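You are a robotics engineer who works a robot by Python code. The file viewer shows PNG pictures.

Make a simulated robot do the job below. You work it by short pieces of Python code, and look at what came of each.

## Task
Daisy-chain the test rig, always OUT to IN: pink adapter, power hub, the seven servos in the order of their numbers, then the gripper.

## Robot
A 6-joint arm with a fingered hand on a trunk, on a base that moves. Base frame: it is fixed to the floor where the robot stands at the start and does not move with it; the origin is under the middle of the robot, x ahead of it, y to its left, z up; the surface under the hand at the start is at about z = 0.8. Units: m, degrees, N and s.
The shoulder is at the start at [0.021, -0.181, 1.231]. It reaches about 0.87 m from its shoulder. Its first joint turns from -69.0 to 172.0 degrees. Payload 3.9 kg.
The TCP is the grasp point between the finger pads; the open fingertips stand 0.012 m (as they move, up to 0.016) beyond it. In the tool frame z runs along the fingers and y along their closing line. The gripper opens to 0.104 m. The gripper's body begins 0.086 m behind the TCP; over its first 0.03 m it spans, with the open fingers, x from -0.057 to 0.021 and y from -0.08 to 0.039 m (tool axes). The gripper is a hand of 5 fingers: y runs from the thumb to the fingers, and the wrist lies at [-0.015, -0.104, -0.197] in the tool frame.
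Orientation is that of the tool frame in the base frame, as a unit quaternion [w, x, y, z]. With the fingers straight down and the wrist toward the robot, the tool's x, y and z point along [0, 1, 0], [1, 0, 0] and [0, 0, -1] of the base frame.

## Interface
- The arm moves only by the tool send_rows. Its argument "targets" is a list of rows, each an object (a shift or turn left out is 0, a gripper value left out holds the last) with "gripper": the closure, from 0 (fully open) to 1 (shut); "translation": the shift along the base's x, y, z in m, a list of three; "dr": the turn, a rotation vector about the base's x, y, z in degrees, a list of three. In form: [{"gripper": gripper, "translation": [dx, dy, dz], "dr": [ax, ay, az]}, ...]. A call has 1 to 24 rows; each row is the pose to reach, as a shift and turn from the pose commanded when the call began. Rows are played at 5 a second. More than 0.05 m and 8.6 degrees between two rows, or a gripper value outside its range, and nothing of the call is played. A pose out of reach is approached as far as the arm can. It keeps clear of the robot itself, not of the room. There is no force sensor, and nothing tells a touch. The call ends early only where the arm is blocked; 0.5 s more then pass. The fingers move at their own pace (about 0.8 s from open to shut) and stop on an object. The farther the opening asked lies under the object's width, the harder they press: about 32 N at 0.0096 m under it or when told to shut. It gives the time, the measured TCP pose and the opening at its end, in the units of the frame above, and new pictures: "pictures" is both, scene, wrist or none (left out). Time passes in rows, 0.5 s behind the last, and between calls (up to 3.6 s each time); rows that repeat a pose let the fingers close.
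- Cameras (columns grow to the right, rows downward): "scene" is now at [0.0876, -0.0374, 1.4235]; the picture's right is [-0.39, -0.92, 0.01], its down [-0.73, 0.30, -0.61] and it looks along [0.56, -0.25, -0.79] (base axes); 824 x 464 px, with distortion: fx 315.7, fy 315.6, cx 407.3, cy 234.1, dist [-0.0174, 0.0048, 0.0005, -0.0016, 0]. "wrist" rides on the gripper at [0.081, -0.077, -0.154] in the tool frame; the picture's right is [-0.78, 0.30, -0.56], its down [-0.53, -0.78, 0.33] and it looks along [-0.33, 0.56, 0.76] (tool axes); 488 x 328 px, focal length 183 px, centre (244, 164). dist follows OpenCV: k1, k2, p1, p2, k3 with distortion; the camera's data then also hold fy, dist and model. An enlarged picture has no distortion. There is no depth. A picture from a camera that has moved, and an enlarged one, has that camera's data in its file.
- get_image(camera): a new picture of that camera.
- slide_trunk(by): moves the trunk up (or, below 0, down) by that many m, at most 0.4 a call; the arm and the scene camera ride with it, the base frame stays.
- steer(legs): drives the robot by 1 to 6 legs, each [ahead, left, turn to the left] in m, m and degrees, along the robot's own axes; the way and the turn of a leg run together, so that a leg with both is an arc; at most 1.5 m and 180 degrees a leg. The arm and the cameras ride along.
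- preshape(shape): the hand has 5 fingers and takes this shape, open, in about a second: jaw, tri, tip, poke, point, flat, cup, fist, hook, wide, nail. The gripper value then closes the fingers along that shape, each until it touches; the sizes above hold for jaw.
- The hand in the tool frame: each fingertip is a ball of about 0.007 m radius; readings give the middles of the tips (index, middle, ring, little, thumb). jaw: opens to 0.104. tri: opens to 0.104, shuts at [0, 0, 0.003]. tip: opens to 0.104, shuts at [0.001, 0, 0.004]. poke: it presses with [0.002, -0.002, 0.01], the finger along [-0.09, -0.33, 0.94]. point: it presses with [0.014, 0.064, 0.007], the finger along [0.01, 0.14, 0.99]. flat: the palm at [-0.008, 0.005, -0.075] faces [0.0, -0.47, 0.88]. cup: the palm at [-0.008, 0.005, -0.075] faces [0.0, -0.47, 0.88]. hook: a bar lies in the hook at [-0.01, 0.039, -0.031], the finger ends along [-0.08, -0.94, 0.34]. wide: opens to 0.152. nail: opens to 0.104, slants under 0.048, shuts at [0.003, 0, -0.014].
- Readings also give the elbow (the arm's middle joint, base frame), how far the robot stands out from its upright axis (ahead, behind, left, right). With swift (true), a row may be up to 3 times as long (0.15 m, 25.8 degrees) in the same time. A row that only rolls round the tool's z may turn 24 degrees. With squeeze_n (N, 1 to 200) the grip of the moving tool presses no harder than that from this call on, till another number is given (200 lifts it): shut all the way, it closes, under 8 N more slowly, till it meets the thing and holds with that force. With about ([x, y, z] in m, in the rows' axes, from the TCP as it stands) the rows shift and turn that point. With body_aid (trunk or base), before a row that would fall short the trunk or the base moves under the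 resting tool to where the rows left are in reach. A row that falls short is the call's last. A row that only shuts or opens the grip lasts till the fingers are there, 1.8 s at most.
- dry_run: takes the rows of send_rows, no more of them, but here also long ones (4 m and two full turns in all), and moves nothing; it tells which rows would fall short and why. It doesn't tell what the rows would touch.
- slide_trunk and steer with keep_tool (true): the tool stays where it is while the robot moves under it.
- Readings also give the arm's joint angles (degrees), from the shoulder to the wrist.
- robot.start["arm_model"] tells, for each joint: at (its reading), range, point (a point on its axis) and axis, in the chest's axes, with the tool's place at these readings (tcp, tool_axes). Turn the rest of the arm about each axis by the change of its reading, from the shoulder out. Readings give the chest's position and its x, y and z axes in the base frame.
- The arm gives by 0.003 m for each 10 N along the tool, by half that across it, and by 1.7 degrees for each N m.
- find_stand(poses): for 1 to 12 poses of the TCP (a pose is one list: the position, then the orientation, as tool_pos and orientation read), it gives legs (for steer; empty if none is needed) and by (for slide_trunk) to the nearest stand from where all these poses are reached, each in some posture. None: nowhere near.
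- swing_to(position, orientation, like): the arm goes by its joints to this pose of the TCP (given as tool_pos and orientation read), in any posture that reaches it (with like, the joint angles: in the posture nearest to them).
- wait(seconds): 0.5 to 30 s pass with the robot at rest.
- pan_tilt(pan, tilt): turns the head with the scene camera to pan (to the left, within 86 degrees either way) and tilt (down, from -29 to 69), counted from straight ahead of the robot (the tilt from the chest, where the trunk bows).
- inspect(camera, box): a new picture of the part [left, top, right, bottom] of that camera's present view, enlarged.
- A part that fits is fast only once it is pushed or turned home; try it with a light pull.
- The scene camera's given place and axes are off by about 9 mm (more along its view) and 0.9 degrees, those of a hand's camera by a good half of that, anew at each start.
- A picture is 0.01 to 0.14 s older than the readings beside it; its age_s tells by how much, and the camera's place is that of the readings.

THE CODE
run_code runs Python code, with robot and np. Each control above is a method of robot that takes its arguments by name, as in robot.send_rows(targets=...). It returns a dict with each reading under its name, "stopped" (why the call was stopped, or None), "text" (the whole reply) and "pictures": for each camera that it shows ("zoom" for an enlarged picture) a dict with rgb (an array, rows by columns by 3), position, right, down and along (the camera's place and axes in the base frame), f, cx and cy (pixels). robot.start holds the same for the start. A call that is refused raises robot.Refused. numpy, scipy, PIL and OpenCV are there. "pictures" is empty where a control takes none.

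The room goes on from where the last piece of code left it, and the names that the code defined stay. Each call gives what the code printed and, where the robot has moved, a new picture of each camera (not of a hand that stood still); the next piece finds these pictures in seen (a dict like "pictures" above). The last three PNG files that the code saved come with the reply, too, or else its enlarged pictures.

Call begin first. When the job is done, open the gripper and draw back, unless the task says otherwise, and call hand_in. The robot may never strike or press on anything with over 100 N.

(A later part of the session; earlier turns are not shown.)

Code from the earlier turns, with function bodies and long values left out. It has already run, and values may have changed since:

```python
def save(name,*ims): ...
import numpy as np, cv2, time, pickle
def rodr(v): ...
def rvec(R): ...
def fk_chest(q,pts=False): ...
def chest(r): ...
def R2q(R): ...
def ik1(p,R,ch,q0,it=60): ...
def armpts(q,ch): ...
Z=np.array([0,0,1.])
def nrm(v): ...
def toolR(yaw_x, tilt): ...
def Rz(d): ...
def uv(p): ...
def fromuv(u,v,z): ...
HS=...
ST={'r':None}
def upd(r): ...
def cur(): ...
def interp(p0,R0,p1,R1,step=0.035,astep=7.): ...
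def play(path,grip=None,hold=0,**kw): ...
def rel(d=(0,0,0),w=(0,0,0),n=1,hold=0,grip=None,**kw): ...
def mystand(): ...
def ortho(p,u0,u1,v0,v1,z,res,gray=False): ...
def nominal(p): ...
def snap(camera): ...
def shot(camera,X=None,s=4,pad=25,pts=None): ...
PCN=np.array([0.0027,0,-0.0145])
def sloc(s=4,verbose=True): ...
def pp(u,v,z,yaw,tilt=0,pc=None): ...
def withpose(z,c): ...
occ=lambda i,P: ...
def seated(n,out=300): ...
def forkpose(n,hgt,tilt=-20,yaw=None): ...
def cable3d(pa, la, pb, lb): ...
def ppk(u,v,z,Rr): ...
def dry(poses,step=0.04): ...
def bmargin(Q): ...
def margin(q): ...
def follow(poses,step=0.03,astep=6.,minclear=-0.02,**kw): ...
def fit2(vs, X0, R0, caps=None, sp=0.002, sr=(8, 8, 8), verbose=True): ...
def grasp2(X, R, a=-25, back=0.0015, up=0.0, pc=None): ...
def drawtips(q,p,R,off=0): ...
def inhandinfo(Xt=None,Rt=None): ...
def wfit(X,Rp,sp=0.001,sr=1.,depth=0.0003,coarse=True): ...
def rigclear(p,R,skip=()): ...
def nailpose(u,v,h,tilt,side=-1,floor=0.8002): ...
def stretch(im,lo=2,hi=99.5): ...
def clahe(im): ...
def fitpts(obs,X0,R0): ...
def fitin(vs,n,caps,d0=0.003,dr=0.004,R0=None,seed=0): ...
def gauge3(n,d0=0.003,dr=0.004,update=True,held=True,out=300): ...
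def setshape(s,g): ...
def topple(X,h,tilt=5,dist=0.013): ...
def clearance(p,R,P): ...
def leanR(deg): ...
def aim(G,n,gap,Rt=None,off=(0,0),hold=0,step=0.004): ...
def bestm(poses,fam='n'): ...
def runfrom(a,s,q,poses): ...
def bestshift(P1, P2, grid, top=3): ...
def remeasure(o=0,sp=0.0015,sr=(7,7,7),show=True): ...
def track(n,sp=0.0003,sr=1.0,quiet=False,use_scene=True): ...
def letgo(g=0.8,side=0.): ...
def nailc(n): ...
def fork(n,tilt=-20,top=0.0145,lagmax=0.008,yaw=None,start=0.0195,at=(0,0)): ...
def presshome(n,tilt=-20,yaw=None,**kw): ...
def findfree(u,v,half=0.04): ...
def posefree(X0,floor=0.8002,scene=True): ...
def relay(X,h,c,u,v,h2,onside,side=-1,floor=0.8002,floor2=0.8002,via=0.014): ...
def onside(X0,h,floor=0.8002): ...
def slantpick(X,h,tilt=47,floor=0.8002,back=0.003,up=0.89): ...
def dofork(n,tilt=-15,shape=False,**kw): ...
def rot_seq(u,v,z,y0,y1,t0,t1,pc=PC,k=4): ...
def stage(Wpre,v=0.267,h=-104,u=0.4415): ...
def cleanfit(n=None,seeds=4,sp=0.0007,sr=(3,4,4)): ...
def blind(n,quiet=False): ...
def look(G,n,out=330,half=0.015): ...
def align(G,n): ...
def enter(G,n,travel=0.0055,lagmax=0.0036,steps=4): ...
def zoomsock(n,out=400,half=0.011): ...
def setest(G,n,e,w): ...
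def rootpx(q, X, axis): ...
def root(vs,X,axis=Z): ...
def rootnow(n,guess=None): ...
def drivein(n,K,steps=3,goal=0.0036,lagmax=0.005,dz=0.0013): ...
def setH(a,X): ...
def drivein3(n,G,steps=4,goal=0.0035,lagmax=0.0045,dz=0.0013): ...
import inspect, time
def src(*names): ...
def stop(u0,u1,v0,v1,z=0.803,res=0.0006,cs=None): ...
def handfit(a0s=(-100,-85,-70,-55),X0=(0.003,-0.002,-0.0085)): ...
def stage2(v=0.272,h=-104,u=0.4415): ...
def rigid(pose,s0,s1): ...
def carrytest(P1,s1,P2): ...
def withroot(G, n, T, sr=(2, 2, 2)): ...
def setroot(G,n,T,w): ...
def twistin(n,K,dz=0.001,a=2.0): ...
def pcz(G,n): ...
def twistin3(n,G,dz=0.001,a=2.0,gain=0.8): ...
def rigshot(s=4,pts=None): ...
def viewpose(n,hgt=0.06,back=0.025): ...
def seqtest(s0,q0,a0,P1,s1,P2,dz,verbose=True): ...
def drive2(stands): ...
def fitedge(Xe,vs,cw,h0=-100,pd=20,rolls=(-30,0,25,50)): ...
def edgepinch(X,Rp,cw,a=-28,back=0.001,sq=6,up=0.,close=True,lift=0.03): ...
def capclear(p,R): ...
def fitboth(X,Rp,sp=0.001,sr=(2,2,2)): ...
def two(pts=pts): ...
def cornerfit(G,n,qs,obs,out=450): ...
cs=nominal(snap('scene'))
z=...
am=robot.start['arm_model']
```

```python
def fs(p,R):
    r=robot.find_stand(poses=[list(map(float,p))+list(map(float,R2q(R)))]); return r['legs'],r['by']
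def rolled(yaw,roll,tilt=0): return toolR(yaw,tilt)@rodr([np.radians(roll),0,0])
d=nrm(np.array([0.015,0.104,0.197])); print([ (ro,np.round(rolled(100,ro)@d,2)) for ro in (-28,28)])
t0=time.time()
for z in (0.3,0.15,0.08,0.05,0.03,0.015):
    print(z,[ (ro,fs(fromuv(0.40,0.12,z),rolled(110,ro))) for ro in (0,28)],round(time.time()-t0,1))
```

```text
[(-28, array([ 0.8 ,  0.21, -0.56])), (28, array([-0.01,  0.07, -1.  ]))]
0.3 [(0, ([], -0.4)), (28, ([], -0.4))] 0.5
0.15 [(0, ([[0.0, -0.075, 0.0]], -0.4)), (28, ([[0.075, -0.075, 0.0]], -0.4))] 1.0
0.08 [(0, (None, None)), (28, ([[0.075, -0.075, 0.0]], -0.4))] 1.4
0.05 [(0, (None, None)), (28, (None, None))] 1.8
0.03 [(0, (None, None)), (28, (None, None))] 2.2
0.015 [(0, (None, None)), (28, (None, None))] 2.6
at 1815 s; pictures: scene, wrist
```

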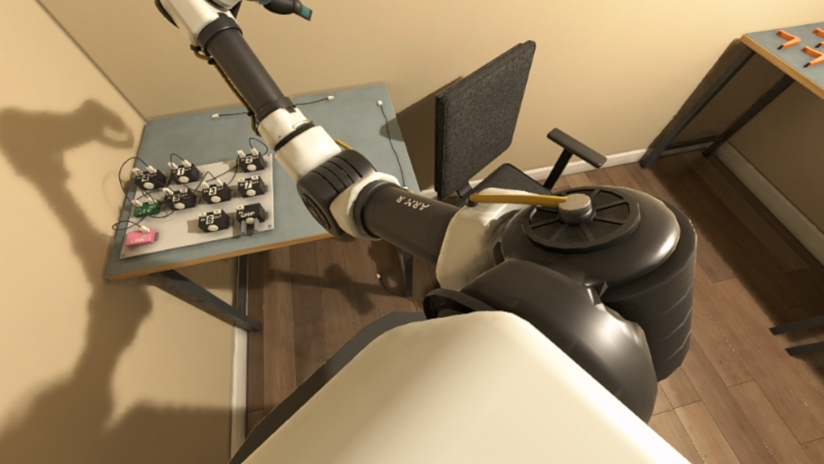

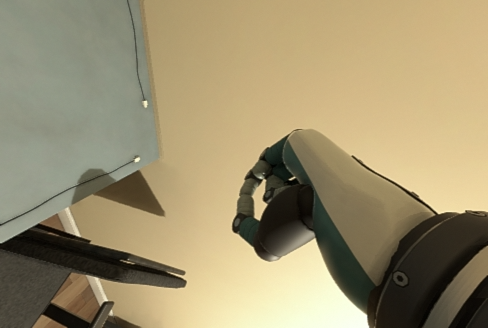

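```python
p,R=cur(); rel(grip=0.78,hold=2)
ims=[]; cams=[]
for pan,tilt in ((85,45),(30,45),(-85,35)):
    r=upd(robot.pan_tilt(pan=pan,tilt=tilt)); c=snap('scene'); cams.append(c); ims.append(c['rgb'])
save('a.png',ims[0],ims[1]); save('b.png',ims[2])
```

```text
at 1823 s; pictures: scene, wrist, a.png, b.png
```

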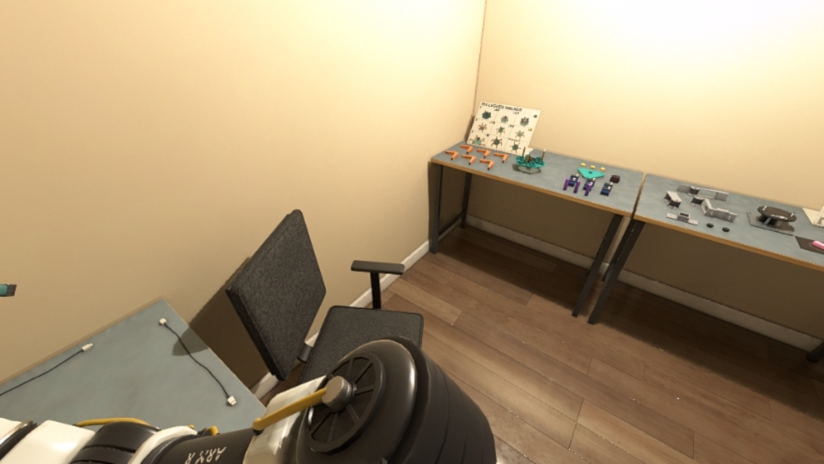

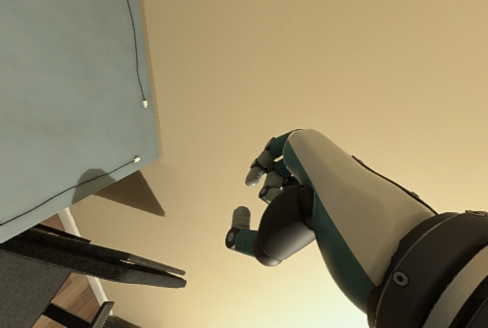

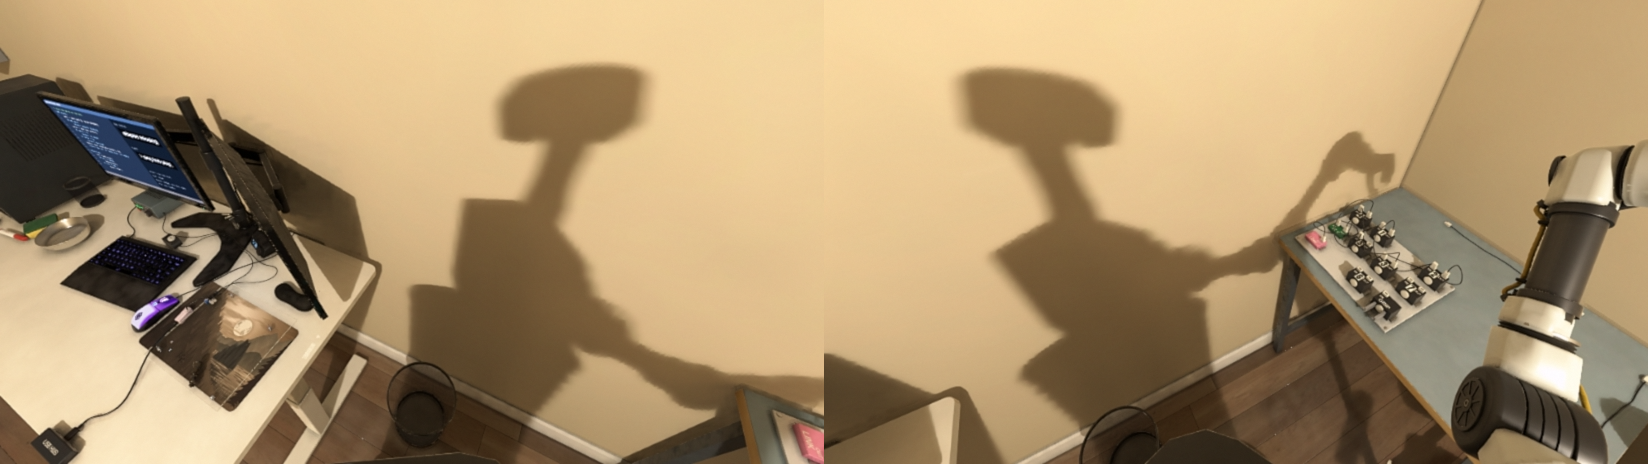

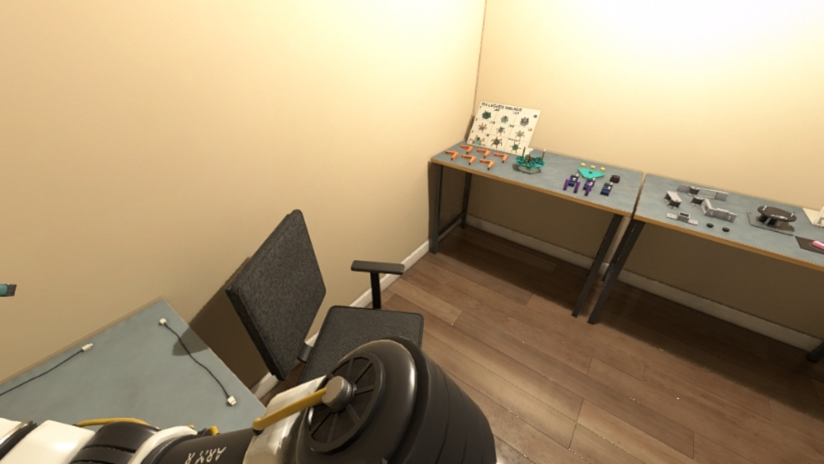

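```python
def ray(c,x,y):
    c=nominal(c) if 'loc' not in c else c
    K_=np.array([[c['f'],0,c['cx']],[0,c.get('fy',c['f']),c['cy']],[0,0,1.]]); d=np.array(c.get('dist',np.zeros(5)),float) if c.get('dist') is not None else np.zeros(5)
    a=cv2.undistortPoints(np.array([[[x,y]]],float),K_,d)[0,0]; return np.array(c['position']),nrm(np.array(c['along'])+a[0]*np.array(c['right'])+a[1]*np.array(c['down']))
def onz(c,x,y,z):
    o,d=ray(c,x,y); return uv(o+d*(z-o[2])/d[2])
c=cams[0]
for z_ in (0.7,0.75,0.8): print(z_,[np.round(onz(c,*px,z_),2).tolist() for px in ((378,265),(310,362),(243,460),(0,330))])
print('wall foot',np.round(onz(c,520,420,0),2),np.round(onz(c,350,330,0),2),'bin',np.round(onz(c,420,415,0),2),'desk foot',np.round(onz(c,357,355,0),2),np.round(onz(c,300,460,0),2))
c=cams[2]
print('bench legs',[np.round(onz(c,*px,0),2).tolist() for px in ((434,252),(575,315),(592,322),(812,360))])
print('chair seat',[np.round(onz(c,*px,0.47),2).tolist() for px in ((422,315),(330,308),(420,345))],'back top',[np.round(onz(c,*px,0.98),2).tolist() for px in ((228,290),(298,210))],'armrest',[np.round(onz(c,*px,0.68),2).tolist() for px in ((353,265),(402,268))])
```

```text
0.7 [[-0.41, -0.73, 0.7], [-0.03, -0.72, 0.7], [0.21, -0.71, 0.7], [0.3, -1.6, 0.7]]
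0.75 [[-0.37, -0.71, 0.75], [-0.02, -0.7, 0.75], [0.2, -0.69, 0.75], [0.29, -1.53, 0.75]]
0.8 [[-0.34, -0.68, 0.8], [-0.01, -0.67, 0.8], [0.2, -0.67, 0.8], [0.29, -1.45, 0.8]]
wall foot [-0.4  -0.07  0.  ] [-0.43 -0.98  0.  ] bin [-0.23 -0.47 -0.  ] desk foot [-0.33 -0.87  0.  ] [ 0.14 -0.83  0.  ]
bench legs [[2.03, 0.78, 0.0], [2.03, -0.28, 0.0], [2.03, -0.38, -0.0], [2.48, -1.43, 0.0]]
chair seat [[1.11, 0.27, 0.47], [0.89, 0.63, 0.47], [0.98, 0.19, 0.47]] back top [[0.51, 0.48, 0.98], [0.87, 0.66, 0.98]] armrest [[1.0, 0.56, 0.68], [1.11, 0.39, 0.68]]
at 1823 s; pictures: none, as the robot has not moved
```

```python
for q in ([0,0,0,2,0,0,0],[0,0,0,2,0,20,0],[0,0,0,2,0,-20,0],[0,0,0,2,0,0,90],[0,0,0,20,0,0,0],[0,15,0,2,0,0,0]):
    p,R,P,A=fk_chest(np.array(q,float),True); print(q,np.round(p,3),'z',np.round(R[:,2],2),'y',np.round(R[:,1],2),'elbow',np.round(P[2],3),'wrist',np.round(P[4],3),np.round(P[5],3))
from scipy.optimize import minimize
def lowest(pt,pitch=0.5):
    def f(x):
        q=np.r_[x[0],x[1],0,x[2:]]; p,R=fk_chest(q); return (rodr([0,pitch,0])@(p+R@pt))[2]
    best=min((minimize(f,np.r_[25,0,5,a,0,b],bounds=[(-66,170),(-23,147),(2,144),(-164,164),(-115,115),(-172,172)]) for a in (0,90) for b in (0,90)),key=lambda s:s.fun); return best.fun,np.round(best.x)
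for nm,pt in (('tcp',[0,0,0]),('tip',[0,0,0.004]),('jaw index',[0.006,0.059,0.003]),('flat',[0,0.106,-0.019]),('point',[0.014,0.064,0.0])): print(nm,lowest(np.array(pt)))
src('checkpath','play','bmargin','ik1')
```

```text
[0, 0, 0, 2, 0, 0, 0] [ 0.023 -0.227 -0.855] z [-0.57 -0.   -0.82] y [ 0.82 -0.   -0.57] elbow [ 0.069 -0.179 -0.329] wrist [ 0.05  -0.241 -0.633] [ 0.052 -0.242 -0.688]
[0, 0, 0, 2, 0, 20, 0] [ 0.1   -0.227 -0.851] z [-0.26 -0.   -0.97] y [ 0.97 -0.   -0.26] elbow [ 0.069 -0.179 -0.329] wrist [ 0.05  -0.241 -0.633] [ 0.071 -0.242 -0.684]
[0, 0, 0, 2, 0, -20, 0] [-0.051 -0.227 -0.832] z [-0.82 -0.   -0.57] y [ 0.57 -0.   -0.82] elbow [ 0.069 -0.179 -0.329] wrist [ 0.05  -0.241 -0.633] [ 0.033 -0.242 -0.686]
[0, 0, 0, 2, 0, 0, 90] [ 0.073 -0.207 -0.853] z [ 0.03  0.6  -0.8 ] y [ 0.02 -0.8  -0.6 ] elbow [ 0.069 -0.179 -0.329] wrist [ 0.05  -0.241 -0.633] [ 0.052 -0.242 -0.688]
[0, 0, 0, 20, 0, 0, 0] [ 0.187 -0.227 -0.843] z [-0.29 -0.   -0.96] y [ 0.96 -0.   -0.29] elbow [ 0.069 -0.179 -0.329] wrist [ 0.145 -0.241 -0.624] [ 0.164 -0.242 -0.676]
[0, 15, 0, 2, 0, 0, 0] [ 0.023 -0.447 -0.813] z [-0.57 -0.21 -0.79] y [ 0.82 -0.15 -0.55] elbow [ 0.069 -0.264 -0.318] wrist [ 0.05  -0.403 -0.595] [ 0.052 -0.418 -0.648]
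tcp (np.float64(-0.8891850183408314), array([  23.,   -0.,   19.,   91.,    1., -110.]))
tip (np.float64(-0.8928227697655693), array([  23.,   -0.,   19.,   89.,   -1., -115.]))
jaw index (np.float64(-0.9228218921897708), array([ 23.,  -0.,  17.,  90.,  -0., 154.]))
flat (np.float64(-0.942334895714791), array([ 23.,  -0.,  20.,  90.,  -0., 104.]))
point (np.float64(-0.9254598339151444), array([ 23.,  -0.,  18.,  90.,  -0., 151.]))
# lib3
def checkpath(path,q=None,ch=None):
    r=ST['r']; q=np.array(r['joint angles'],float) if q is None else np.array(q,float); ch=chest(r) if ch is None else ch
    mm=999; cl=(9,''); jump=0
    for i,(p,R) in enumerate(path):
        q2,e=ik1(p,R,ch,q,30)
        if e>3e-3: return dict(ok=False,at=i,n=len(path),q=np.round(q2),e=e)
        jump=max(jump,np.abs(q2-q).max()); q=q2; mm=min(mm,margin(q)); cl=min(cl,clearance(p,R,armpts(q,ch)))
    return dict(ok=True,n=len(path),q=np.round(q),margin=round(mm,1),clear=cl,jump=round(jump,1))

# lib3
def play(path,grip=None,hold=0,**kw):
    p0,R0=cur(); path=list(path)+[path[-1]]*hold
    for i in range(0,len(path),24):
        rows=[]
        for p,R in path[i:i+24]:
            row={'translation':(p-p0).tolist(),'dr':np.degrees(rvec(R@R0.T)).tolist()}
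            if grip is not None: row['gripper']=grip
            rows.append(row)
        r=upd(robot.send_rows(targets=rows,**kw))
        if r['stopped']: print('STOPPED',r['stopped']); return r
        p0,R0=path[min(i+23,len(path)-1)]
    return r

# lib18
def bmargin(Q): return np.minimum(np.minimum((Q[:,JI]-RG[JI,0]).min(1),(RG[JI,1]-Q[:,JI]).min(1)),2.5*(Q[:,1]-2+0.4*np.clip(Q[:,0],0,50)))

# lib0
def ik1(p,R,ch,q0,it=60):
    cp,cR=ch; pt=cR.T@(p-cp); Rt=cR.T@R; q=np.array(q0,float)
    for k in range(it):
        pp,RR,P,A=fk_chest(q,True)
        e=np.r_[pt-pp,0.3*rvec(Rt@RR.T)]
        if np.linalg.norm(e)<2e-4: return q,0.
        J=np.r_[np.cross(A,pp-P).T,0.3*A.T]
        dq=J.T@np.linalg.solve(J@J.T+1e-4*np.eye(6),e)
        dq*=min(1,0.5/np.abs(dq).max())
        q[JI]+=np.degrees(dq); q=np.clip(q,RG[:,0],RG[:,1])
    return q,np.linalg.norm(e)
at 1823 s; pictures: none, as the robot has not moved
```

```python
r=upd(robot.steer(legs=[[0,0,-90]])); print(r['stopped'],mystand(),uv(cur()[0]))
r=upd(robot.pan_tilt(pan=45,tilt=62))
cs=nominal(snap('scene')); z=withpose(shot('scene',pts=[fromuv(0.15,0.0,0.0),fromuv(0.65,0.5,0.0),fromuv(0.65,0.0,0.0),fromuv(0.15,0.5,0.0)],s=2.5,pad=5),cs); save('a.png',z['rgb'])
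save('b.png',ortho(z,0.1,0.7,-0.1,0.5,0.004,0.0008))
```

```text
None (0.238, -0.281, -69.1) [ 0.9657 -0.2638  1.2235]
at 1829 s; pictures: scene, wrist, a.png, b.png
```

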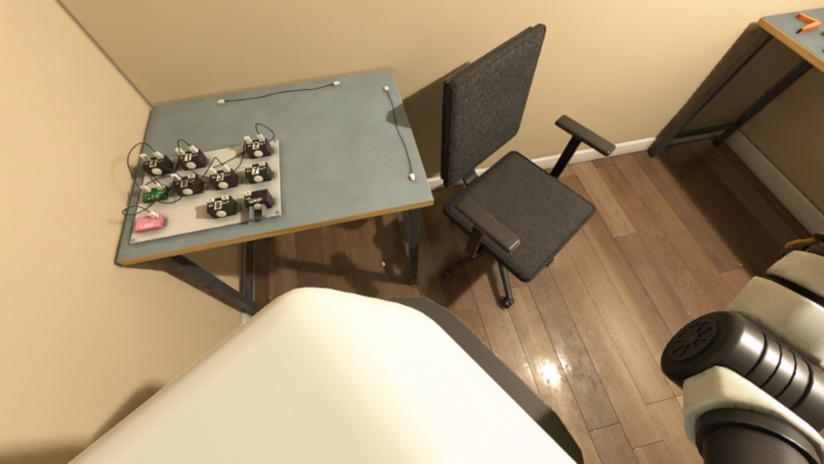

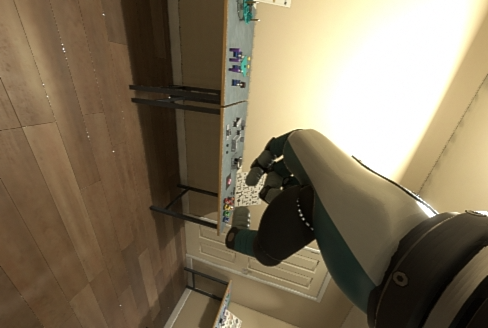

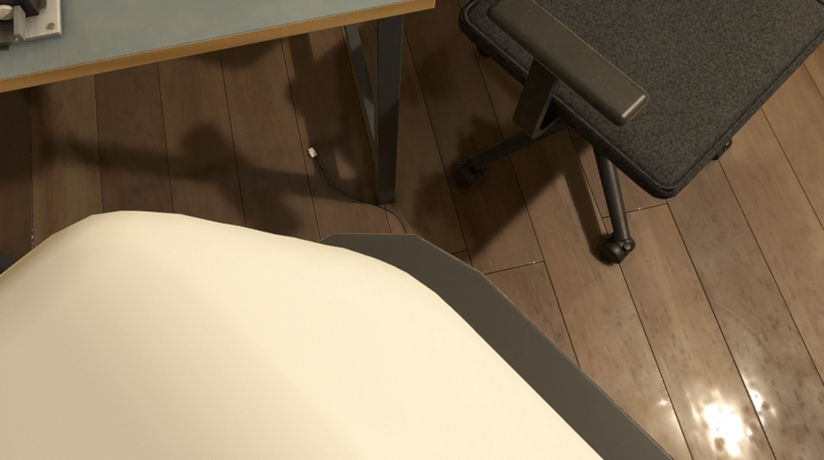

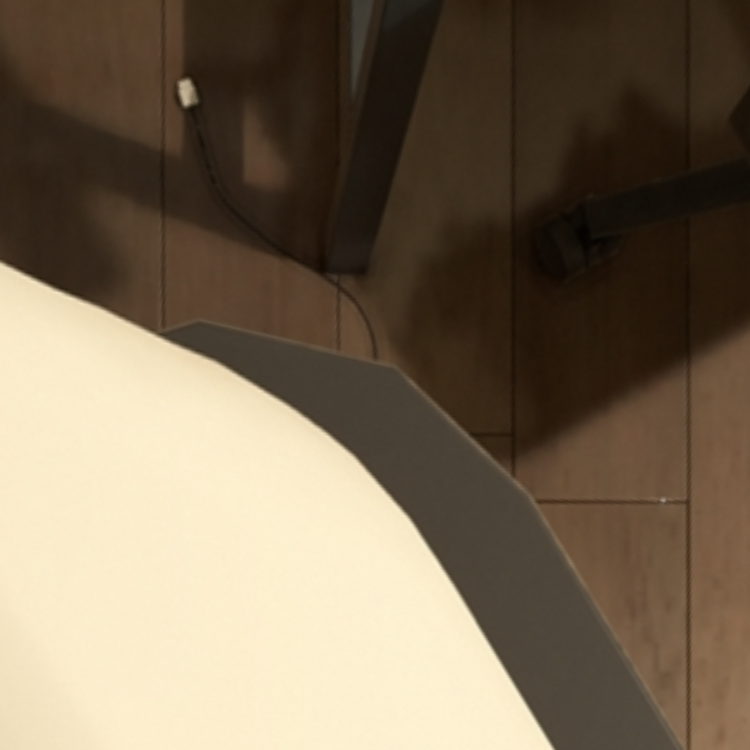

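```python
def fkw(q,ch=None):
    cp,cR=chest(ST['r']) if ch is None else ch; p,R=fk_chest(np.array(q,float)); return cp+cR@p,cR@R
def jpath(q1,step=6.):
    q0=np.array(ST['r']['joint angles'],float); q1=np.array(q1,float); N=int(np.ceil(np.abs(q1-q0).max()/step)); p0,R0=cur(); pm,Rm=fkw(q0); dp=p0-pm; dR=R0@Rm.T
    out=[]; a=(p0,R0)
    for t in np.linspace(0,1,N+1)[1:]:
        p,R=fkw(q0+(q1-q0)*t); b=(p+dp,dR@R); out+=interp(a[0],a[1],b[0],b[1],0.04,7.5); a=b
    return out
def jgo(q1,step=6.,hold=1,**kw):
    r=play(jpath(q1,step),hold=hold,**kw); print('J',r['joint angles'],'tcp',np.round(uv(cur()[0]),3),r['text'].split('t: ')[0][:200]); return r
qt=[25,25,0,70,-40,-70,-28]
P=jpath(qt); print(len(P),[np.round(uv(p),2).tolist() for p,R in P[::4]])
p,R=fkw(qt); print(uv(p),uv(R@[-0.33,0.56,0.76]))
r=jgo(qt)
```

```text
10 [[0.97, -0.29, 1.2], [0.98, -0.4, 1.11], [0.97, -0.52, 1.05]]
[ 0.9612 -0.5497  1.041 ] [ 0.7782 -0.6245 -0.0671]
J [25.5, 24.8, 0.0, 69.3, -40.5, -69.6, -27.9] tcp [ 0.966 -0.55   1.038]
at 1833 s; pictures: scene, wrist
```

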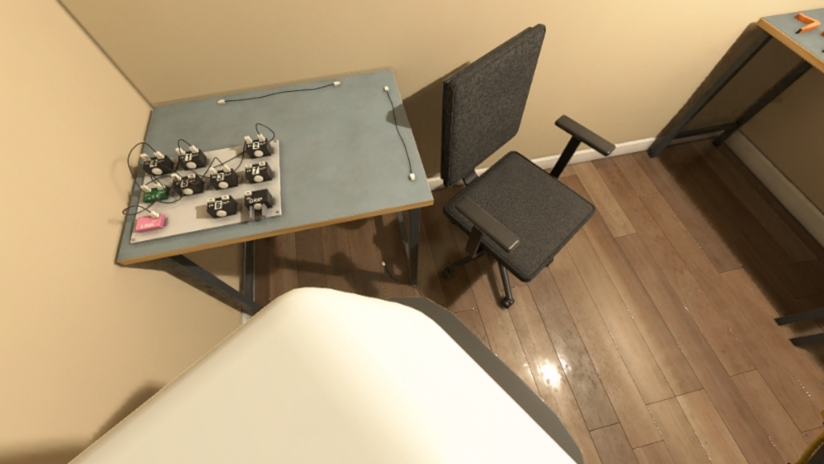

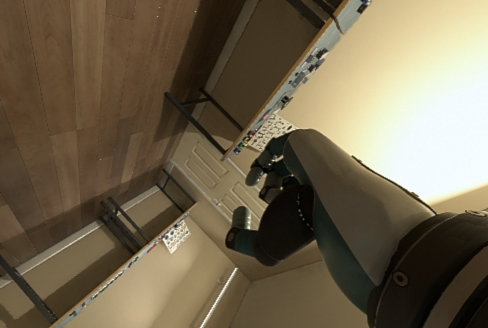

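```python
CAMP=np.array([0.081,-0.077,-0.154]); CAMR=np.array([[-0.78,0.30,-0.56],[-0.53,-0.78,0.33],[-0.33,0.56,0.76]])
def campx(q,X,ch=None):
    p,R=fkw(q,ch); d=CAMR@(R.T@(X-p)-CAMP); return np.array([244+183*d[0]/max(d[2],1e-3),164+183*d[1]/max(d[2],1e-3)]),d[2]
Xt=fromuv(0.24,-0.28,0.6); best=[]
for q5 in range(-150,151,15):
  for q6 in (-100,-85,-70,-55,-40):
    for q7 in range(-160,161,20):
        q=[25,30,0,60,q5,q6,q7]; px,dep=campx(q,Xt)
        if dep>0: best.append((np.hypot(px[0]-130,px[1]-160)+0.1*abs(q5+40)+0.1*abs(q7+28),q,px,dep))
best.sort(key=lambda x:x[0]); print(best[:3]); qt=best[0][1]; print([np.round(uv(p),2).tolist() for p,R in jpath(qt)[::4]])
```

```text
[(np.float64(76.89519159894027), [25, 30, 0, 60, 60, -100, -20], array([ 83.4634, 206.9353]), np.float64(0.523808085329775)), (np.float64(84.23926399825605), [25, 30, 0, 60, 60, -100, -40], array([ 56.986 , 158.0775]), np.float64(0.48471942344383756)), (np.float64(84.61377208816153), [25, 30, 0, 60, 75, -100, -40], array([ 77.2074, 208.8316]), np.float64(0.5055643550938218))]
[[0.96, -0.55, 1.01], [0.92, -0.54, 0.92], [0.87, -0.5, 0.85], [0.81, -0.44, 0.83], [0.75, -0.38, 0.84]]
at 1833 s; pictures: none, as the robot has not moved
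```

```python
r=jgo([25,30,0,55,60,-100,-20]); c=snap('wrist'); z=robot.inspect(camera='wrist',box=[0,0,300,328])['pictures']['zoom']; save('a.png',cv2.resize(z['rgb'],None,fx=1.6,fy=1.6))
```

```text
J [24.7, 30.3, 0.0, 55.0, 60.4, -100.1, -20.2] tcp [ 0.738 -0.399  0.822]
at 1837 s; pictures: scene, wrist, a.png
```

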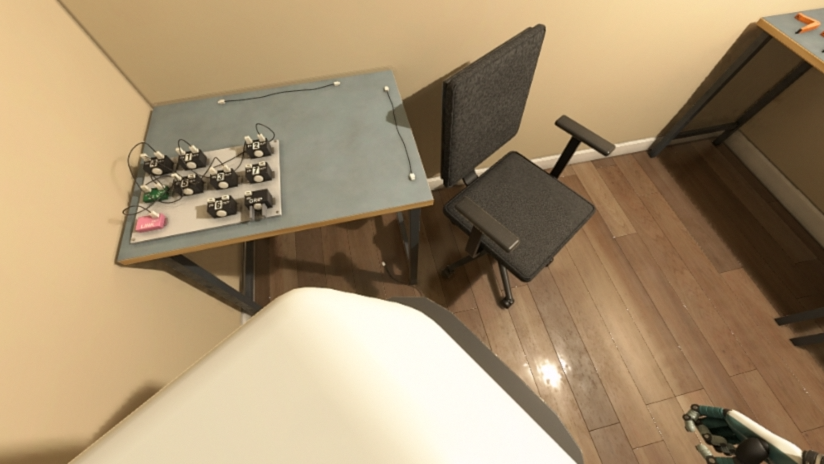

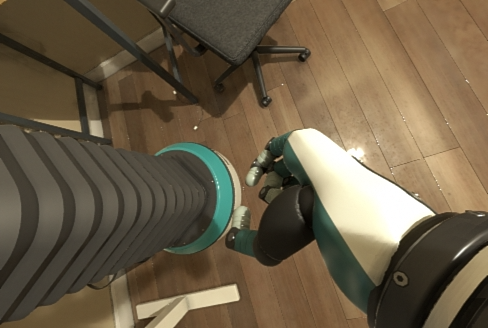

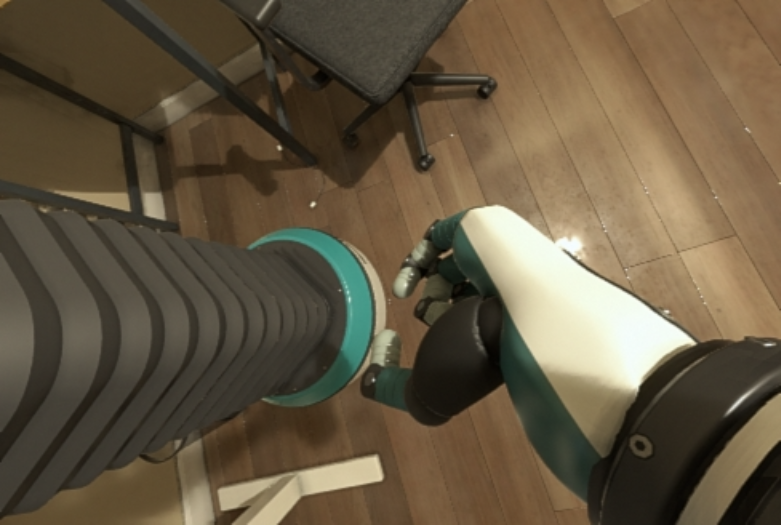

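```python
cw=nominal(snap('wrist')); z=withpose(shot('wrist',fromuv(0.33,0.25,0),s=4,pad=5),cw); save('a.png',ortho(z,0.1,0.7,-0.05,0.55,0.004,0.0008))
print('base rim',[np.round(onz(cw,*px,0.0),3).tolist() for px in ((240,195),(222,155))])
CH=[]
def rec(): r=ST['r']; cp,cR=chest(r); x,y,hh=r['robot x, y, heading']; Rb=Rz(hh); row=(r['trunk travel left (down, up)'][0],np.round(Rb.T@(cp-[x,y,0]),4),np.round(np.degrees(rvec(Rb.T@cR)),2)); CH.append(row); print(row,r['stands out'],r['joint angles'],np.round(uv(cur()[0]),3))
rec()
for k in range(3):
    r=upd(robot.slide_trunk(by=-0.11)); print(r['stopped']); rec()
```

```text
base rim [[0.492, -0.357, 0.0], [0.459, -0.101, 0.0]]
(-0.434, array([-0.0271, -0.0032,  1.3311]), array([ 0.2 ,  0.16, -0.15])) [0.477, 0.321, 0.29, 0.553] [24.7, 30.3, 0.0, 55.0, 60.4, -100.1, -20.2] [ 0.738 -0.399  0.822]
None
(-0.324, array([-0.0157, -0.0026,  1.2199]), array([ 0.2 ,  2.81, -0.15])) [0.474, 0.321, 0.29, 0.55] [23.2, 31.8, 0.0, 61.3, 63.4, -100.6, -17.2] [ 0.736 -0.398  0.713]
None
(-0.214, array([ 0.0138, -0.0023,  1.1088]), array([ 0.21,  8.99, -0.14])) [0.47, 0.321, 0.29, 0.549] [21.1, 35.8, 0.0, 71.8, 69.6, -99.7, -12.7] [ 0.736 -0.399  0.604]
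None
(-0.104, array([ 0.0579, -0.0035,  0.986 ]), array([ 0.22, 18.63, -0.12])) [0.464, 0.321, 0.29, 0.545] [18.6, 43.9, 0.0, 86.1, 79.6, -94.9, -6.6] [ 0.736 -0.398  0.494]
at 1843 s; pictures: scene, wrist, a.png
```

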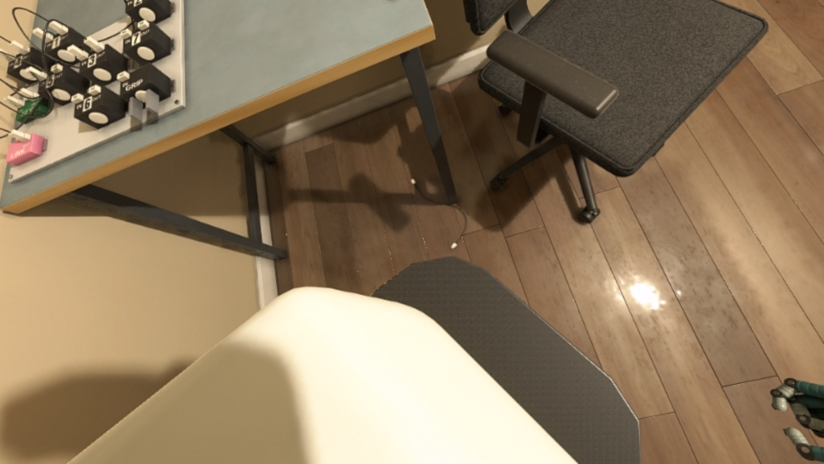

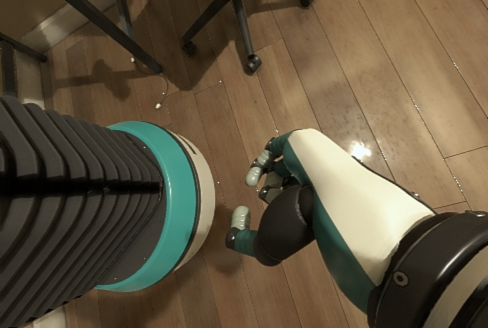

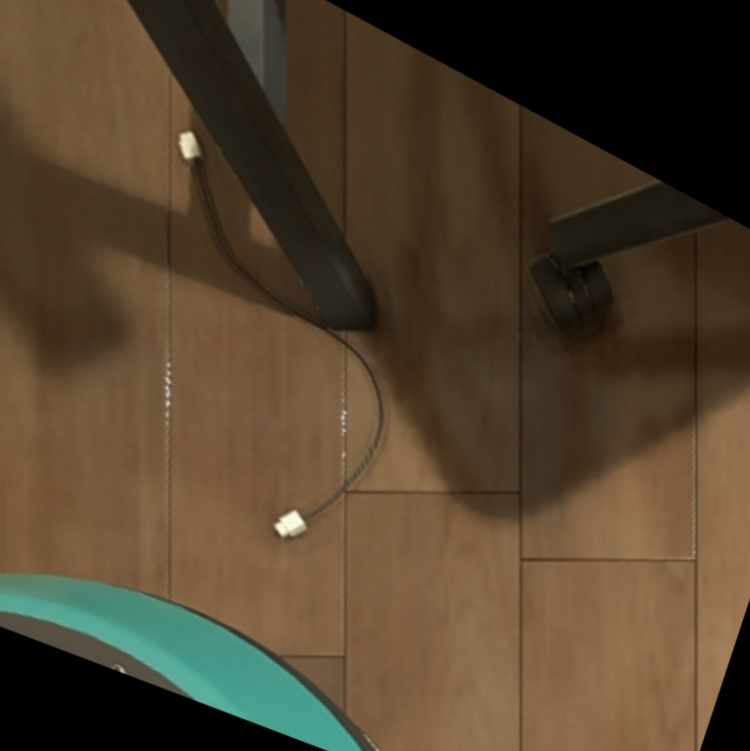

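```python
for k in range(2):
    r=upd(robot.slide_trunk(by=-0.052)); print(r['stopped']); rec()
print(ST['r']['text'])
```

```text
None
(-0.052, array([ 0.0835, -0.0032,  0.9238]), array([ 0.23, 24.44, -0.1 ])) [0.461, 0.321, 0.29, 0.546] [17.2, 50.1, 0.0, 93.1, 86.0, -90.2, -3.9] [ 0.735 -0.399  0.442]
None
(0.0, array([ 0.1095, -0.0028,  0.858 ]), array([ 0.25, 31.02, -0.09])) [0.461, 0.321, 0.29, 0.547] [15.1, 58.9, 0.0, 99.8, 93.9, -82.3, -2.2] [ 0.736 -0.397  0.39 ]
t: 1845.5
tool_pos: [-0.527, -0.649, 0.3904]
orientation: [-0.387, 0.847, 0.292, 0.218]
grip_width: 0.0236
shape: nail
fingertips: [[0.0025, 0.0191, -0.0141], [-0.0094, -0.0041, -0.0477], [-0.0244, -0.0069, -0.0553], [-0.0368, -0.0073, -0.0623], [0.0023, -0.0188, -0.0144]]
joint angles: [15.1, 58.9, 0.0, 99.8, 93.9, -82.3, -2.2]
elbow: [-0.7138, -0.4629, 0.6683]
trunk travel left (down, up): [0.0, 0.457]
robot x, y, heading: [-0.3209, -0.182, -69.1]
stands out: [0.461, 0.321, 0.29, 0.547]
chest position: [-0.2845, -0.2853, 0.858]
chest axes: [[0.3054, -0.8007, -0.5154], [0.9351, 0.3543, 0.0037], [0.1797, -0.4831, 0.857]]
head pan, tilt: [45.0, 62.1]
at 1845 s; pictures: scene, wrist
```

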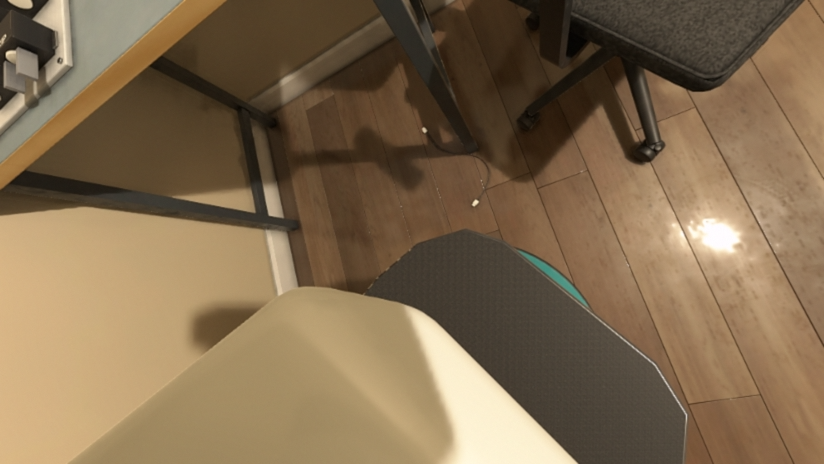

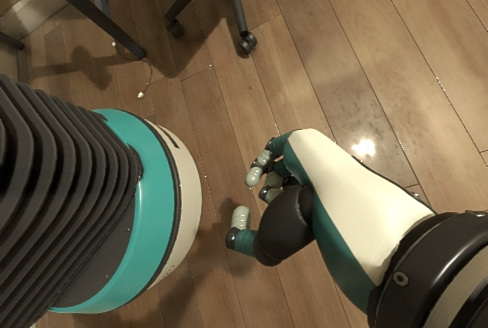

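```python
def rob2w(x,y,z): bx,by,hh=ST['r']['robot x, y, heading']; return np.array([bx,by,0])+Rz(hh)@np.array([x,y,z])
hh0=ST['r']['robot x, y, heading'][2]; ch=chest(ST['r']); B0=rob2w(0,0,0)
def basecl(p,R,q):
    C=np.array([p+R@h_[:3] for h_ in HS]); rr=HS[:,3].copy(); rr[4]=0.055; P=armpts(q,ch)
    C=np.r_[C,[p+R@[0,0.0,-0.014]],[P[2]+(P[4]-P[2])*t for t in (0,0.5,0.75)]]; rr=np.r_[rr,0.03,0.06,0.05,0.045]
    rad=np.hypot(*(C-B0)[:,:2].T); d1=np.hypot(np.maximum(rad-0.284,0),np.maximum(C[:,2]-0.24,0))-rr; d2=rad-0.21-rr; return float(np.minimum(d1,d2).min())
out=[]
for ang in (-70,-60,-52,-45,-35):
  for rad in (0.36,0.39,0.42,0.45):
    for yaw in range(0,360,20):
      for ro in (0,7):
        R_=rolled(hh0+yaw,ro,3); p_=rob2w(rad*np.cos(np.radians(ang)),rad*np.sin(np.radians(ang)),0.0077)-R_@PCN
        w_=p_+R_@[-0.015,-0.104,-0.197]; sh=ch[0]+ch[1]@[0.039,-0.178,0.0015]
        if np.linalg.norm(w_-sh)>0.668: continue
        for q5 in (-120,-40,40,120):
            q,e=ik1(p_,R_,ch,[25,8,0,45,q5,-35,0],50)
            if e<1e-3 and q[3]>22 and q[5]<-12: out.append((basecl(p_,R_,q),ang,rad,yaw,ro,np.round(q))); break
print(len(out))
out.sort(key=lambda o:-(min(o[0],0.035)*1000+min(o[5][3],45)*1.0))
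for o_ in [o for o in out if o[4]==0][:14]: print(round(o_[0],3),o_[1:])
for o_ in [o for o in out if o[4]==7][:8]: print(round(o_[0],3),o_[1:])
```

```text
3
-0.033 (-45, 0.36, 100, 7, array([  22.,   11.,    0.,   34.,  117.,  -13., -121.]))
-0.033 (-35, 0.36, 120, 7, array([  28.,    6.,    0.,   34.,   85.,  -17., -109.]))
-0.033 (-45, 0.36, 120, 7, array([  29.,   13.,    0.,   23.,  110.,  -25., -133.]))
at 1845 s; pictures: none, as the robot has not moved
```

```python
sh=ch[0]+ch[1]@[0.039,-0.178,0.0015]; out=[]; t0=time.time()
for ang in (-65,-55,-45,-35):
  for wr in (0.31,0.33,0.35):
    for yaw in range(0,360,30):
      for ro in (10,14):
        R_=rolled(hh0+yaw,ro,3); w_=rob2w(wr*np.cos(np.radians(ang)),wr*np.sin(np.radians(ang)),0); p_=w_-R_@[-0.015,-0.104,-0.197]; p_[2]=0.0095-(R_@PCN)[2]
        pr=np.hypot(*(p_-B0)[:2])
        if pr<0.34: continue
        for q5 in (-120,-40,40,120):
          for q6 in (-30,30):
            q,e=ik1(p_,R_,ch,[25,8,0,45,q5,q6,0],25)
            if e<1e-3 and q[3]>20: out.append((basecl(p_,R_,q),ang,wr,yaw,ro,np.round(q),round(pr,3),p_,R_))
print(len(out),time.time()-t0)
seenq=set(); out2=[]
for o_ in out:
    k=(o_[1:5],tuple((o_[5]//6).tolist()))
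    if k not in seenq: seenq.add(k); out2.append(o_)
out2.sort(key=lambda o:-(min(o[0],0.02)*1000+min(o[5][3],40)*0.7+min(abs(o[5][5]),25)*0.3))
for ro in (10,14):
    for o_ in [o for o in out2 if o[4]==ro][:14]: print(round(o_[0],3),o_[1:7])
```

```text
299 17.53064489364624
0.011 (-45, 0.35, 30, 10, array([ 30.,  10.,   0.,  30., 139.,  22., -82.]), np.float64(0.417))
0.011 (-55, 0.35, 30, 10, array([ 25.,  14.,   0.,  30., 140.,  18., -81.]), np.float64(0.418))
0.011 (-45, 0.35, 0, 10, array([ 31.,  11.,   0.,  26., 148.,  32., -63.]), np.float64(0.404))
0.011 (-55, 0.35, 0, 10, array([ 27.,  15.,   0.,  25., 152.,  27., -64.]), np.float64(0.41))
0.011 (-45, 0.35, 60, 10, array([  30.,   10.,    0.,   30.,  138.,    9., -108.]), np.float64(0.415))
0.011 (-45, 0.35, 60, 10, array([  29.,   10.,    0.,   30.,  138.,    9., -108.]), np.float64(0.415))
0.011 (-55, 0.35, 60, 10, array([  25.,   14.,    0.,   31.,  136.,    5., -104.]), np.float64(0.411))
0.011 (-35, 0.35, 30, 10, array([ 38.,   5.,   0.,  22., 129.,  25., -75.]), np.float64(0.414))
0.011 (-65, 0.35, 30, 10, array([ 22.,  16.,   0.,  27., 131.,  13., -69.]), np.float64(0.418))
0.011 (-35, 0.35, 60, 10, array([ 36.,   5.,   0.,  25., 125.,  13., -99.]), np.float64(0.418))
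0.002 (-65, 0.35, 60, 10, array([ 20.,  14.,   0.,  33., 111.,   4., -77.]), np.float64(0.406))
-0.009 (-45, 0.33, 30, 10, array([ 26.,   9.,   0.,  35., 139.,  24., -82.]), np.float64(0.397))
-0.009 (-55, 0.33, 30, 10, array([ 22.,  13.,   0.,  35., 140.,  20., -80.]), np.float64(0.398))
-0.009 (-55, 0.33, 0, 10, array([ 23.,  13.,   0.,  32., 151.,  30., -63.]), np.float64(0.39))
0.011 (-45, 0.35, 30, 14, array([ 28.,  11.,   0.,  32., 151.,  22., -93.]), np.float64(0.403))
0.011 (-45, 0.35, 0, 14, array([ 28.,  11.,   0.,  30., 158.,  32., -71.]), np.float64(0.392))
0.011 (-55, 0.35, 0, 14, array([ 24.,  15.,   0.,  29., 162.,  26., -73.]), np.float64(0.397))
0.011 (-45, 0.35, 0, 14, array([ 28.,  11.,   0.,  29., 157.,  32., -71.]), np.float64(0.392))
0.011 (-35, 0.35, 30, 14, array([ 34.,   6.,   0.,  28., 144.,  26., -88.]), np.float64(0.4))
0.011 (-55, 0.35, 30, 14, array([ 23.,  15.,   0.,  31., 155.,  17., -94.]), np.float64(0.403))
0.011 (-35, 0.35, 0, 14, array([ 35.,   7.,   0.,  25., 150.,  35., -66.]), np.float64(0.386))
0.011 (-35, 0.35, 60, 14, array([  34.,    7.,    0.,   27.,  146.,   14., -118.]), np.float64(0.403))
0.011 (-45, 0.35, 60, 14, array([  28.,   11.,    0.,   29.,  159.,    9., -129.]), np.float64(0.401))
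0.011 (-65, 0.35, 30, 14, array([ 21.,  18.,   0.,  28., 152.,  10., -89.]), np.float64(0.403))
0.011 (-65, 0.35, 0, 14, array([ 22.,  18.,   0.,  23., 163.,  18., -72.]), np.float64(0.4))
-0.009 (-45, 0.33, 30, 14, array([ 25.,  10.,   0.,  36., 150.,  24., -92.]), np.float64(0.383))
-0.009 (-55, 0.33, 0, 14, array([ 21.,  14.,   0.,  34., 160.,  28., -71.]), np.float64(0.377))
-0.009 (-45, 0.33, 0, 14, array([ 25.,  10.,   0.,  34., 156.,  34., -69.]), np.float64(0.372))
at 1845 s; pictures: none, as the robot has not moved
```

```python
def floorpose(ang,wr,yaw,ro,tilt=3,hz=0.0095):
    hh=ST['r']['robot x, y, heading'][2]; R_=rolled(hh+yaw,ro,tilt); w_=rob2w(wr*np.cos(np.radians(ang)),wr*np.sin(np.radians(ang)),0); p_=w_-R_@[-0.015,-0.104,-0.197]; p_[2]=hz-(R_@PCN)[2]; return p_,R_
def dryposes(poses):
    p0,R0=cur(); rows=[{'translation':(p-p0).tolist(),'dr':np.degrees(rvec(R@R0.T)).tolist()} for p,R in poses]
    return robot.dry_run(targets=rows)['text']
pf,Rf=floorpose(-48,0.35,15,12)
qf,e=ik1(pf,Rf,ch,[30,10,0,30,-41,-25,100],60); print(np.round(qf),e)
qh,e=ik1(pf+0.10*Z+0.03*nrm((pf-B0)*[1,1,0]),Rf,ch,qf+[0,0,0,15,0,0,0],60); print(np.round(qh),e)
q0=np.array(ST['r']['joint angles'],float); Q=[q0+(qh-q0)*t for t in np.linspace(0,1,11)[1:]]
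poses=[fkw(q) for q in Q]; print([ (np.round(uv(p),2).tolist(),round(basecl(p,R,q),2)) for (p,R),q in zip(poses,Q)])
poses+=[(pf+dz*Z,Rf) for dz in (0.08,0.06,0.04,0.03,0.02,0.015,0.01,0.005,0.0,-0.005)]
print(dryposes(poses))
```

```text
[ 35.   8.   0.   2. -98. -17. 172.] 0.04205926520441055
[  8.   6.   0.  67. -28. -44.  97.] 0.0
[([0.75, -0.41, 0.35], 0.19), ([0.75, -0.42, 0.3], 0.17), ([0.75, -0.44, 0.26], 0.15), ([0.75, -0.46, 0.23], 0.12), ([0.74, -0.47, 0.19], 0.1), ([0.73, -0.48, 0.17], 0.07), ([0.71, -0.48, 0.14], 0.04), ([0.69, -0.47, 0.12], 0.01), ([0.67, -0.46, 0.11], -0.02), ([0.65, -0.43, 0.1], -0.05)]
would fall short: row 10, 11, 12, 13, 14, 15, 16, 17, 18, 19, 20 (row 10: the arm would meet the robot's body; short by 0.014 m and 2.0 degrees; another posture of the arm reaches the last pose; with body_aid the robot looks for a place from which the rows are in reach)
fingertips at the last pose, as now bent (base frame): [[-0.543, -0.549, -0.001], [-0.536, -0.532, 0.037], [-0.544, -0.518, 0.046], [-0.551, -0.51, 0.053], [-0.513, -0.527, 0.008]]
at 1845 s; pictures: scene, wrist
```

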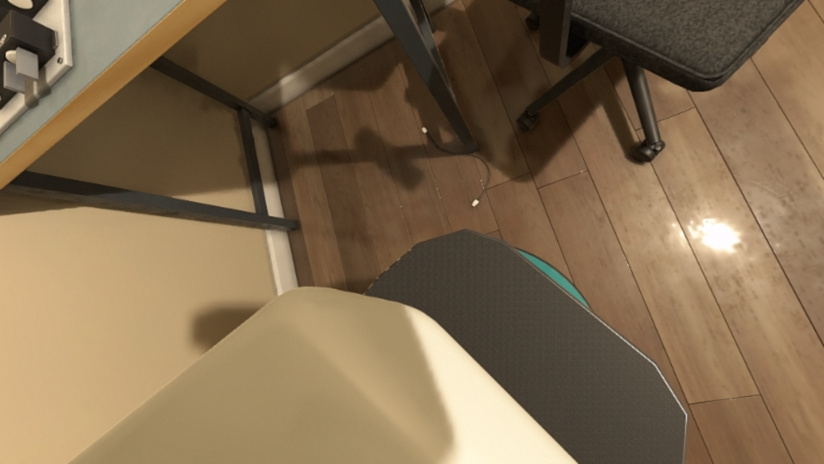

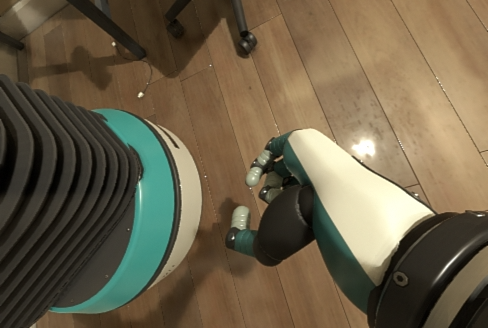

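```python
c=snap('scene'); print('casters',[np.round(onz(c,*px,0.03),3).tolist() for px in ((648,150),(528,120))],'seat corner',np.round(onz(c,712,85,0.45),3),'plug',np.round(onz(c,475,203,0.004),3),'leg',np.round(onz(c,470,150,0),3))
for ang,wr,yaw,ro in [(-48,0.35,15,12),(-48,0.35,0,12),(-48,0.35,30,12),(-48,0.36,15,12),(-48,0.34,15,12),(-42,0.35,15,12),(-48,0.35,15,8)]:
    pf,Rf=floorpose(ang,wr,yaw,ro); q=np.array([30,10,0,30,145,25,-75.]); o=nrm((pf-B0)*[1,1,0]); print(ang,wr,yaw,ro,'tcp r %.3f ang %.1f'%(np.hypot(*(pf-B0)[:2]),(np.degrees(np.arctan2(o[1],o[0]))-hh0+180)%360-180))
    for dz,do in ((-0.004,0),(0,0),(0.01,0),(0.03,0),(0.06,0.02),(0.12,0.06)):
        q2,e=ik1(pf+dz*Z+do*o,Rf,ch,q,60); print('    ',dz,np.round(q2).astype(int),round(e,4),round(basecl(pf+dz*Z+do*o,Rf,q2),3)); q=q2 if e<1e-3 else q
```

```text
casters [[0.791, 0.089, 0.03], [0.557, 0.297, 0.03]] seat corner [0.736 0.057 0.45 ] plug [0.331 0.126 0.004] leg [0.371 0.296 0.   ]
-48 0.35 15 12 tcp r 0.407 ang -51.4
     -0.004 [ 31  12   0  24 146  24 -74] 0.0 0.011
     0 [ 27  12   0  30 150  26 -78] 0.0 0.011
     0.01 [ 23  13   0  39 155  30 -82] 0.0 0.011
     0.03 [ 17  14   0  51 160  36 -86] 0.0 0.007
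     0.06 [ 13  17   0  62 164  42 -90] 0.0178 0.018
     0.12 [  8  25   0  78 164  54 -94] 0.0835 0.056
-48 0.35 0 12 tcp r 0.399 ang -53.4
     -0.004 [ 32  12   0  21 151  28 -64] 0.0 0.011
     0 [ 28  12   0  28 155  31 -68] 0.0 0.011
     0.01 [ 23  13   0  38 159  35 -71] 0.0 0.011
     0.03 [ 17  14   0  51 163  42 -75] 0.0 0.008
     0.06 [ 13  17   0  62 164  48 -78] 0.0305 0.019
     0.12 [  7  26   0  78 164  60 -81] 0.0939 0.057
-48 0.35 30 12 tcp r 0.410 ang -49.3
     -0.004 [ 30  12   0  26 142  19 -84] 0.0 0.011
     0 [ 27  12   0  31 147  21 -88] 0.0 0.011
     0.01 [ 23  13   0  40 153  24 -94] 0.0 0.011
     0.03 [ 17  14   0  52 159  30 -99] 0.0 0.007
     0.06 [  13   17    0   62  164   36 -104] 0.0173 0.018
     0.12 [   8   25    0   78  164   47 -108] 0.0849 0.055
-48 0.36 15 12 tcp r 0.417 ang -51.3
     -0.004 [ 36  12   0  16 141  21 -69] 0.0002 0.021
     0 [ 42  11   0   5 129  18 -58] 0.0 0.021
     0.01 [170  40   0   2  67 113 172] 1.1527 0.021
     0.03 [170  36   0   2  78 115 172] 1.1122 0.021
     0.06 [170  49   0   2  70 115 172] 1.0322 0.046
     0.12 [170  37   0   2  69 115 172] 1.0359 0.108
-48 0.34 15 12 tcp r 0.397 ang -51.5
     -0.004 [ 28  11   0  28 146  25 -74] 0.0 0.001
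     0 [ 26  12   0  33 149  27 -77] 0.0 0.001
     0.01 [ 21  12   0  41 154  31 -81] 0.0 0.001
     0.03 [ 16  13   0  53 159  37 -85] 0.0 0.001
     0.06 [ 11  17   0  63 164  43 -89] 0.0112 0.013
     0.12 [  7  25   0  79 164  54 -93] 0.0768 0.051
-42 0.35 15 12 tcp r 0.404 ang -46.2
     -0.004 [ 35   9   0  21 142  26 -71] 0.0 0.011
     0 [ 31  10   0  29 147  29 -76] 0.0 0.011
     0.01 [ 26  10   0  39 152  33 -81] 0.0 0.009
     0.03 [ 20  11   0  51 157  39 -86] 0.0 -0.002
     0.06 [ 16  14   0  62 164  46 -90] 0.0 0.005
     0.12 [ 12  21   0  78 164  57 -95] 0.0595 0.037
-48 0.35 15 8 tcp r 0.420 ang -52.2
     -0.004 [ 35  11   0  17 130  24 -60] 0.0018 0.011
     0 [ 30  11   0  26 138  27 -67] 0.0 0.011
     0.01 [ 24  12   0  37 146  31 -74] 0.0 0.011
     0.03 [ 18  14   0  51 153  37 -80] 0.0 0.006
     0.06 [ 13  17   0  62 161  43 -86] 0.0 0.017
     0.12 [  8  25   0  77 164  53 -91] 0.0484 0.053
at 1845 s; pictures: none, as the robot has not moved
```

```python
qi=np.array([17,32,0,80,145,30,-85.]); pi_,Ri_=fkw(qi); print(uv(pi_),basecl(pi_,Ri_,qi))
r=upd(robot.swing_to(position=pi_.tolist(),orientation=list(map(float,R2q(Ri_))),like=qi.tolist())); print(r['text'].split('t: ')[0],r['joint angles'],uv(cur()[0]),r['chest position'],r['trunk travel left (down, up)'])
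ch=chest(ST['r']); pf,Rf=floorpose(-48,0.35,20,10); o=nrm((pf-B0)*[1,1,0])
qh,e=ik1(pf+0.04*Z+0.015*o,Rf,ch,[17,14,0,51,155,36,-86],60); print(np.round(qh),e)
P=jpath(qh,10); P=P[:13] if len(P)>13 else P; print(len(P))
print(dryposes(P+[(pf+dz*Z+do*o,Rf) for dz,do in ((0.04,0.015),(0.03,0.008),(0.02,0.004),(0.015,0),(0.01,0),(0.006,0),(0.003,0),(0,0),(-0.002,0),(-0.004,0),(-0.006,0))]))
```

```text
[ 0.9118 -0.4147  0.2297] 0.10072588579012445
 [16.7, 31.9, 0.0, 80.3, 144.9, 30.1, -85.0] [ 0.9117 -0.4139  0.2306] [-0.2843, -0.2861, 0.8598] [0.0, 0.457]
[ 17.  15.   0.  53. 159.  36. -90.] 0.0
9
every row is in reach
fingertips at the last pose, as now bent (base frame): [[-0.544, -0.558, -0.001], [-0.538, -0.539, 0.037], [-0.547, -0.526, 0.045], [-0.554, -0.518, 0.053], [-0.516, -0.533, 0.006]]
at 1850 s; pictures: scene, wrist
```

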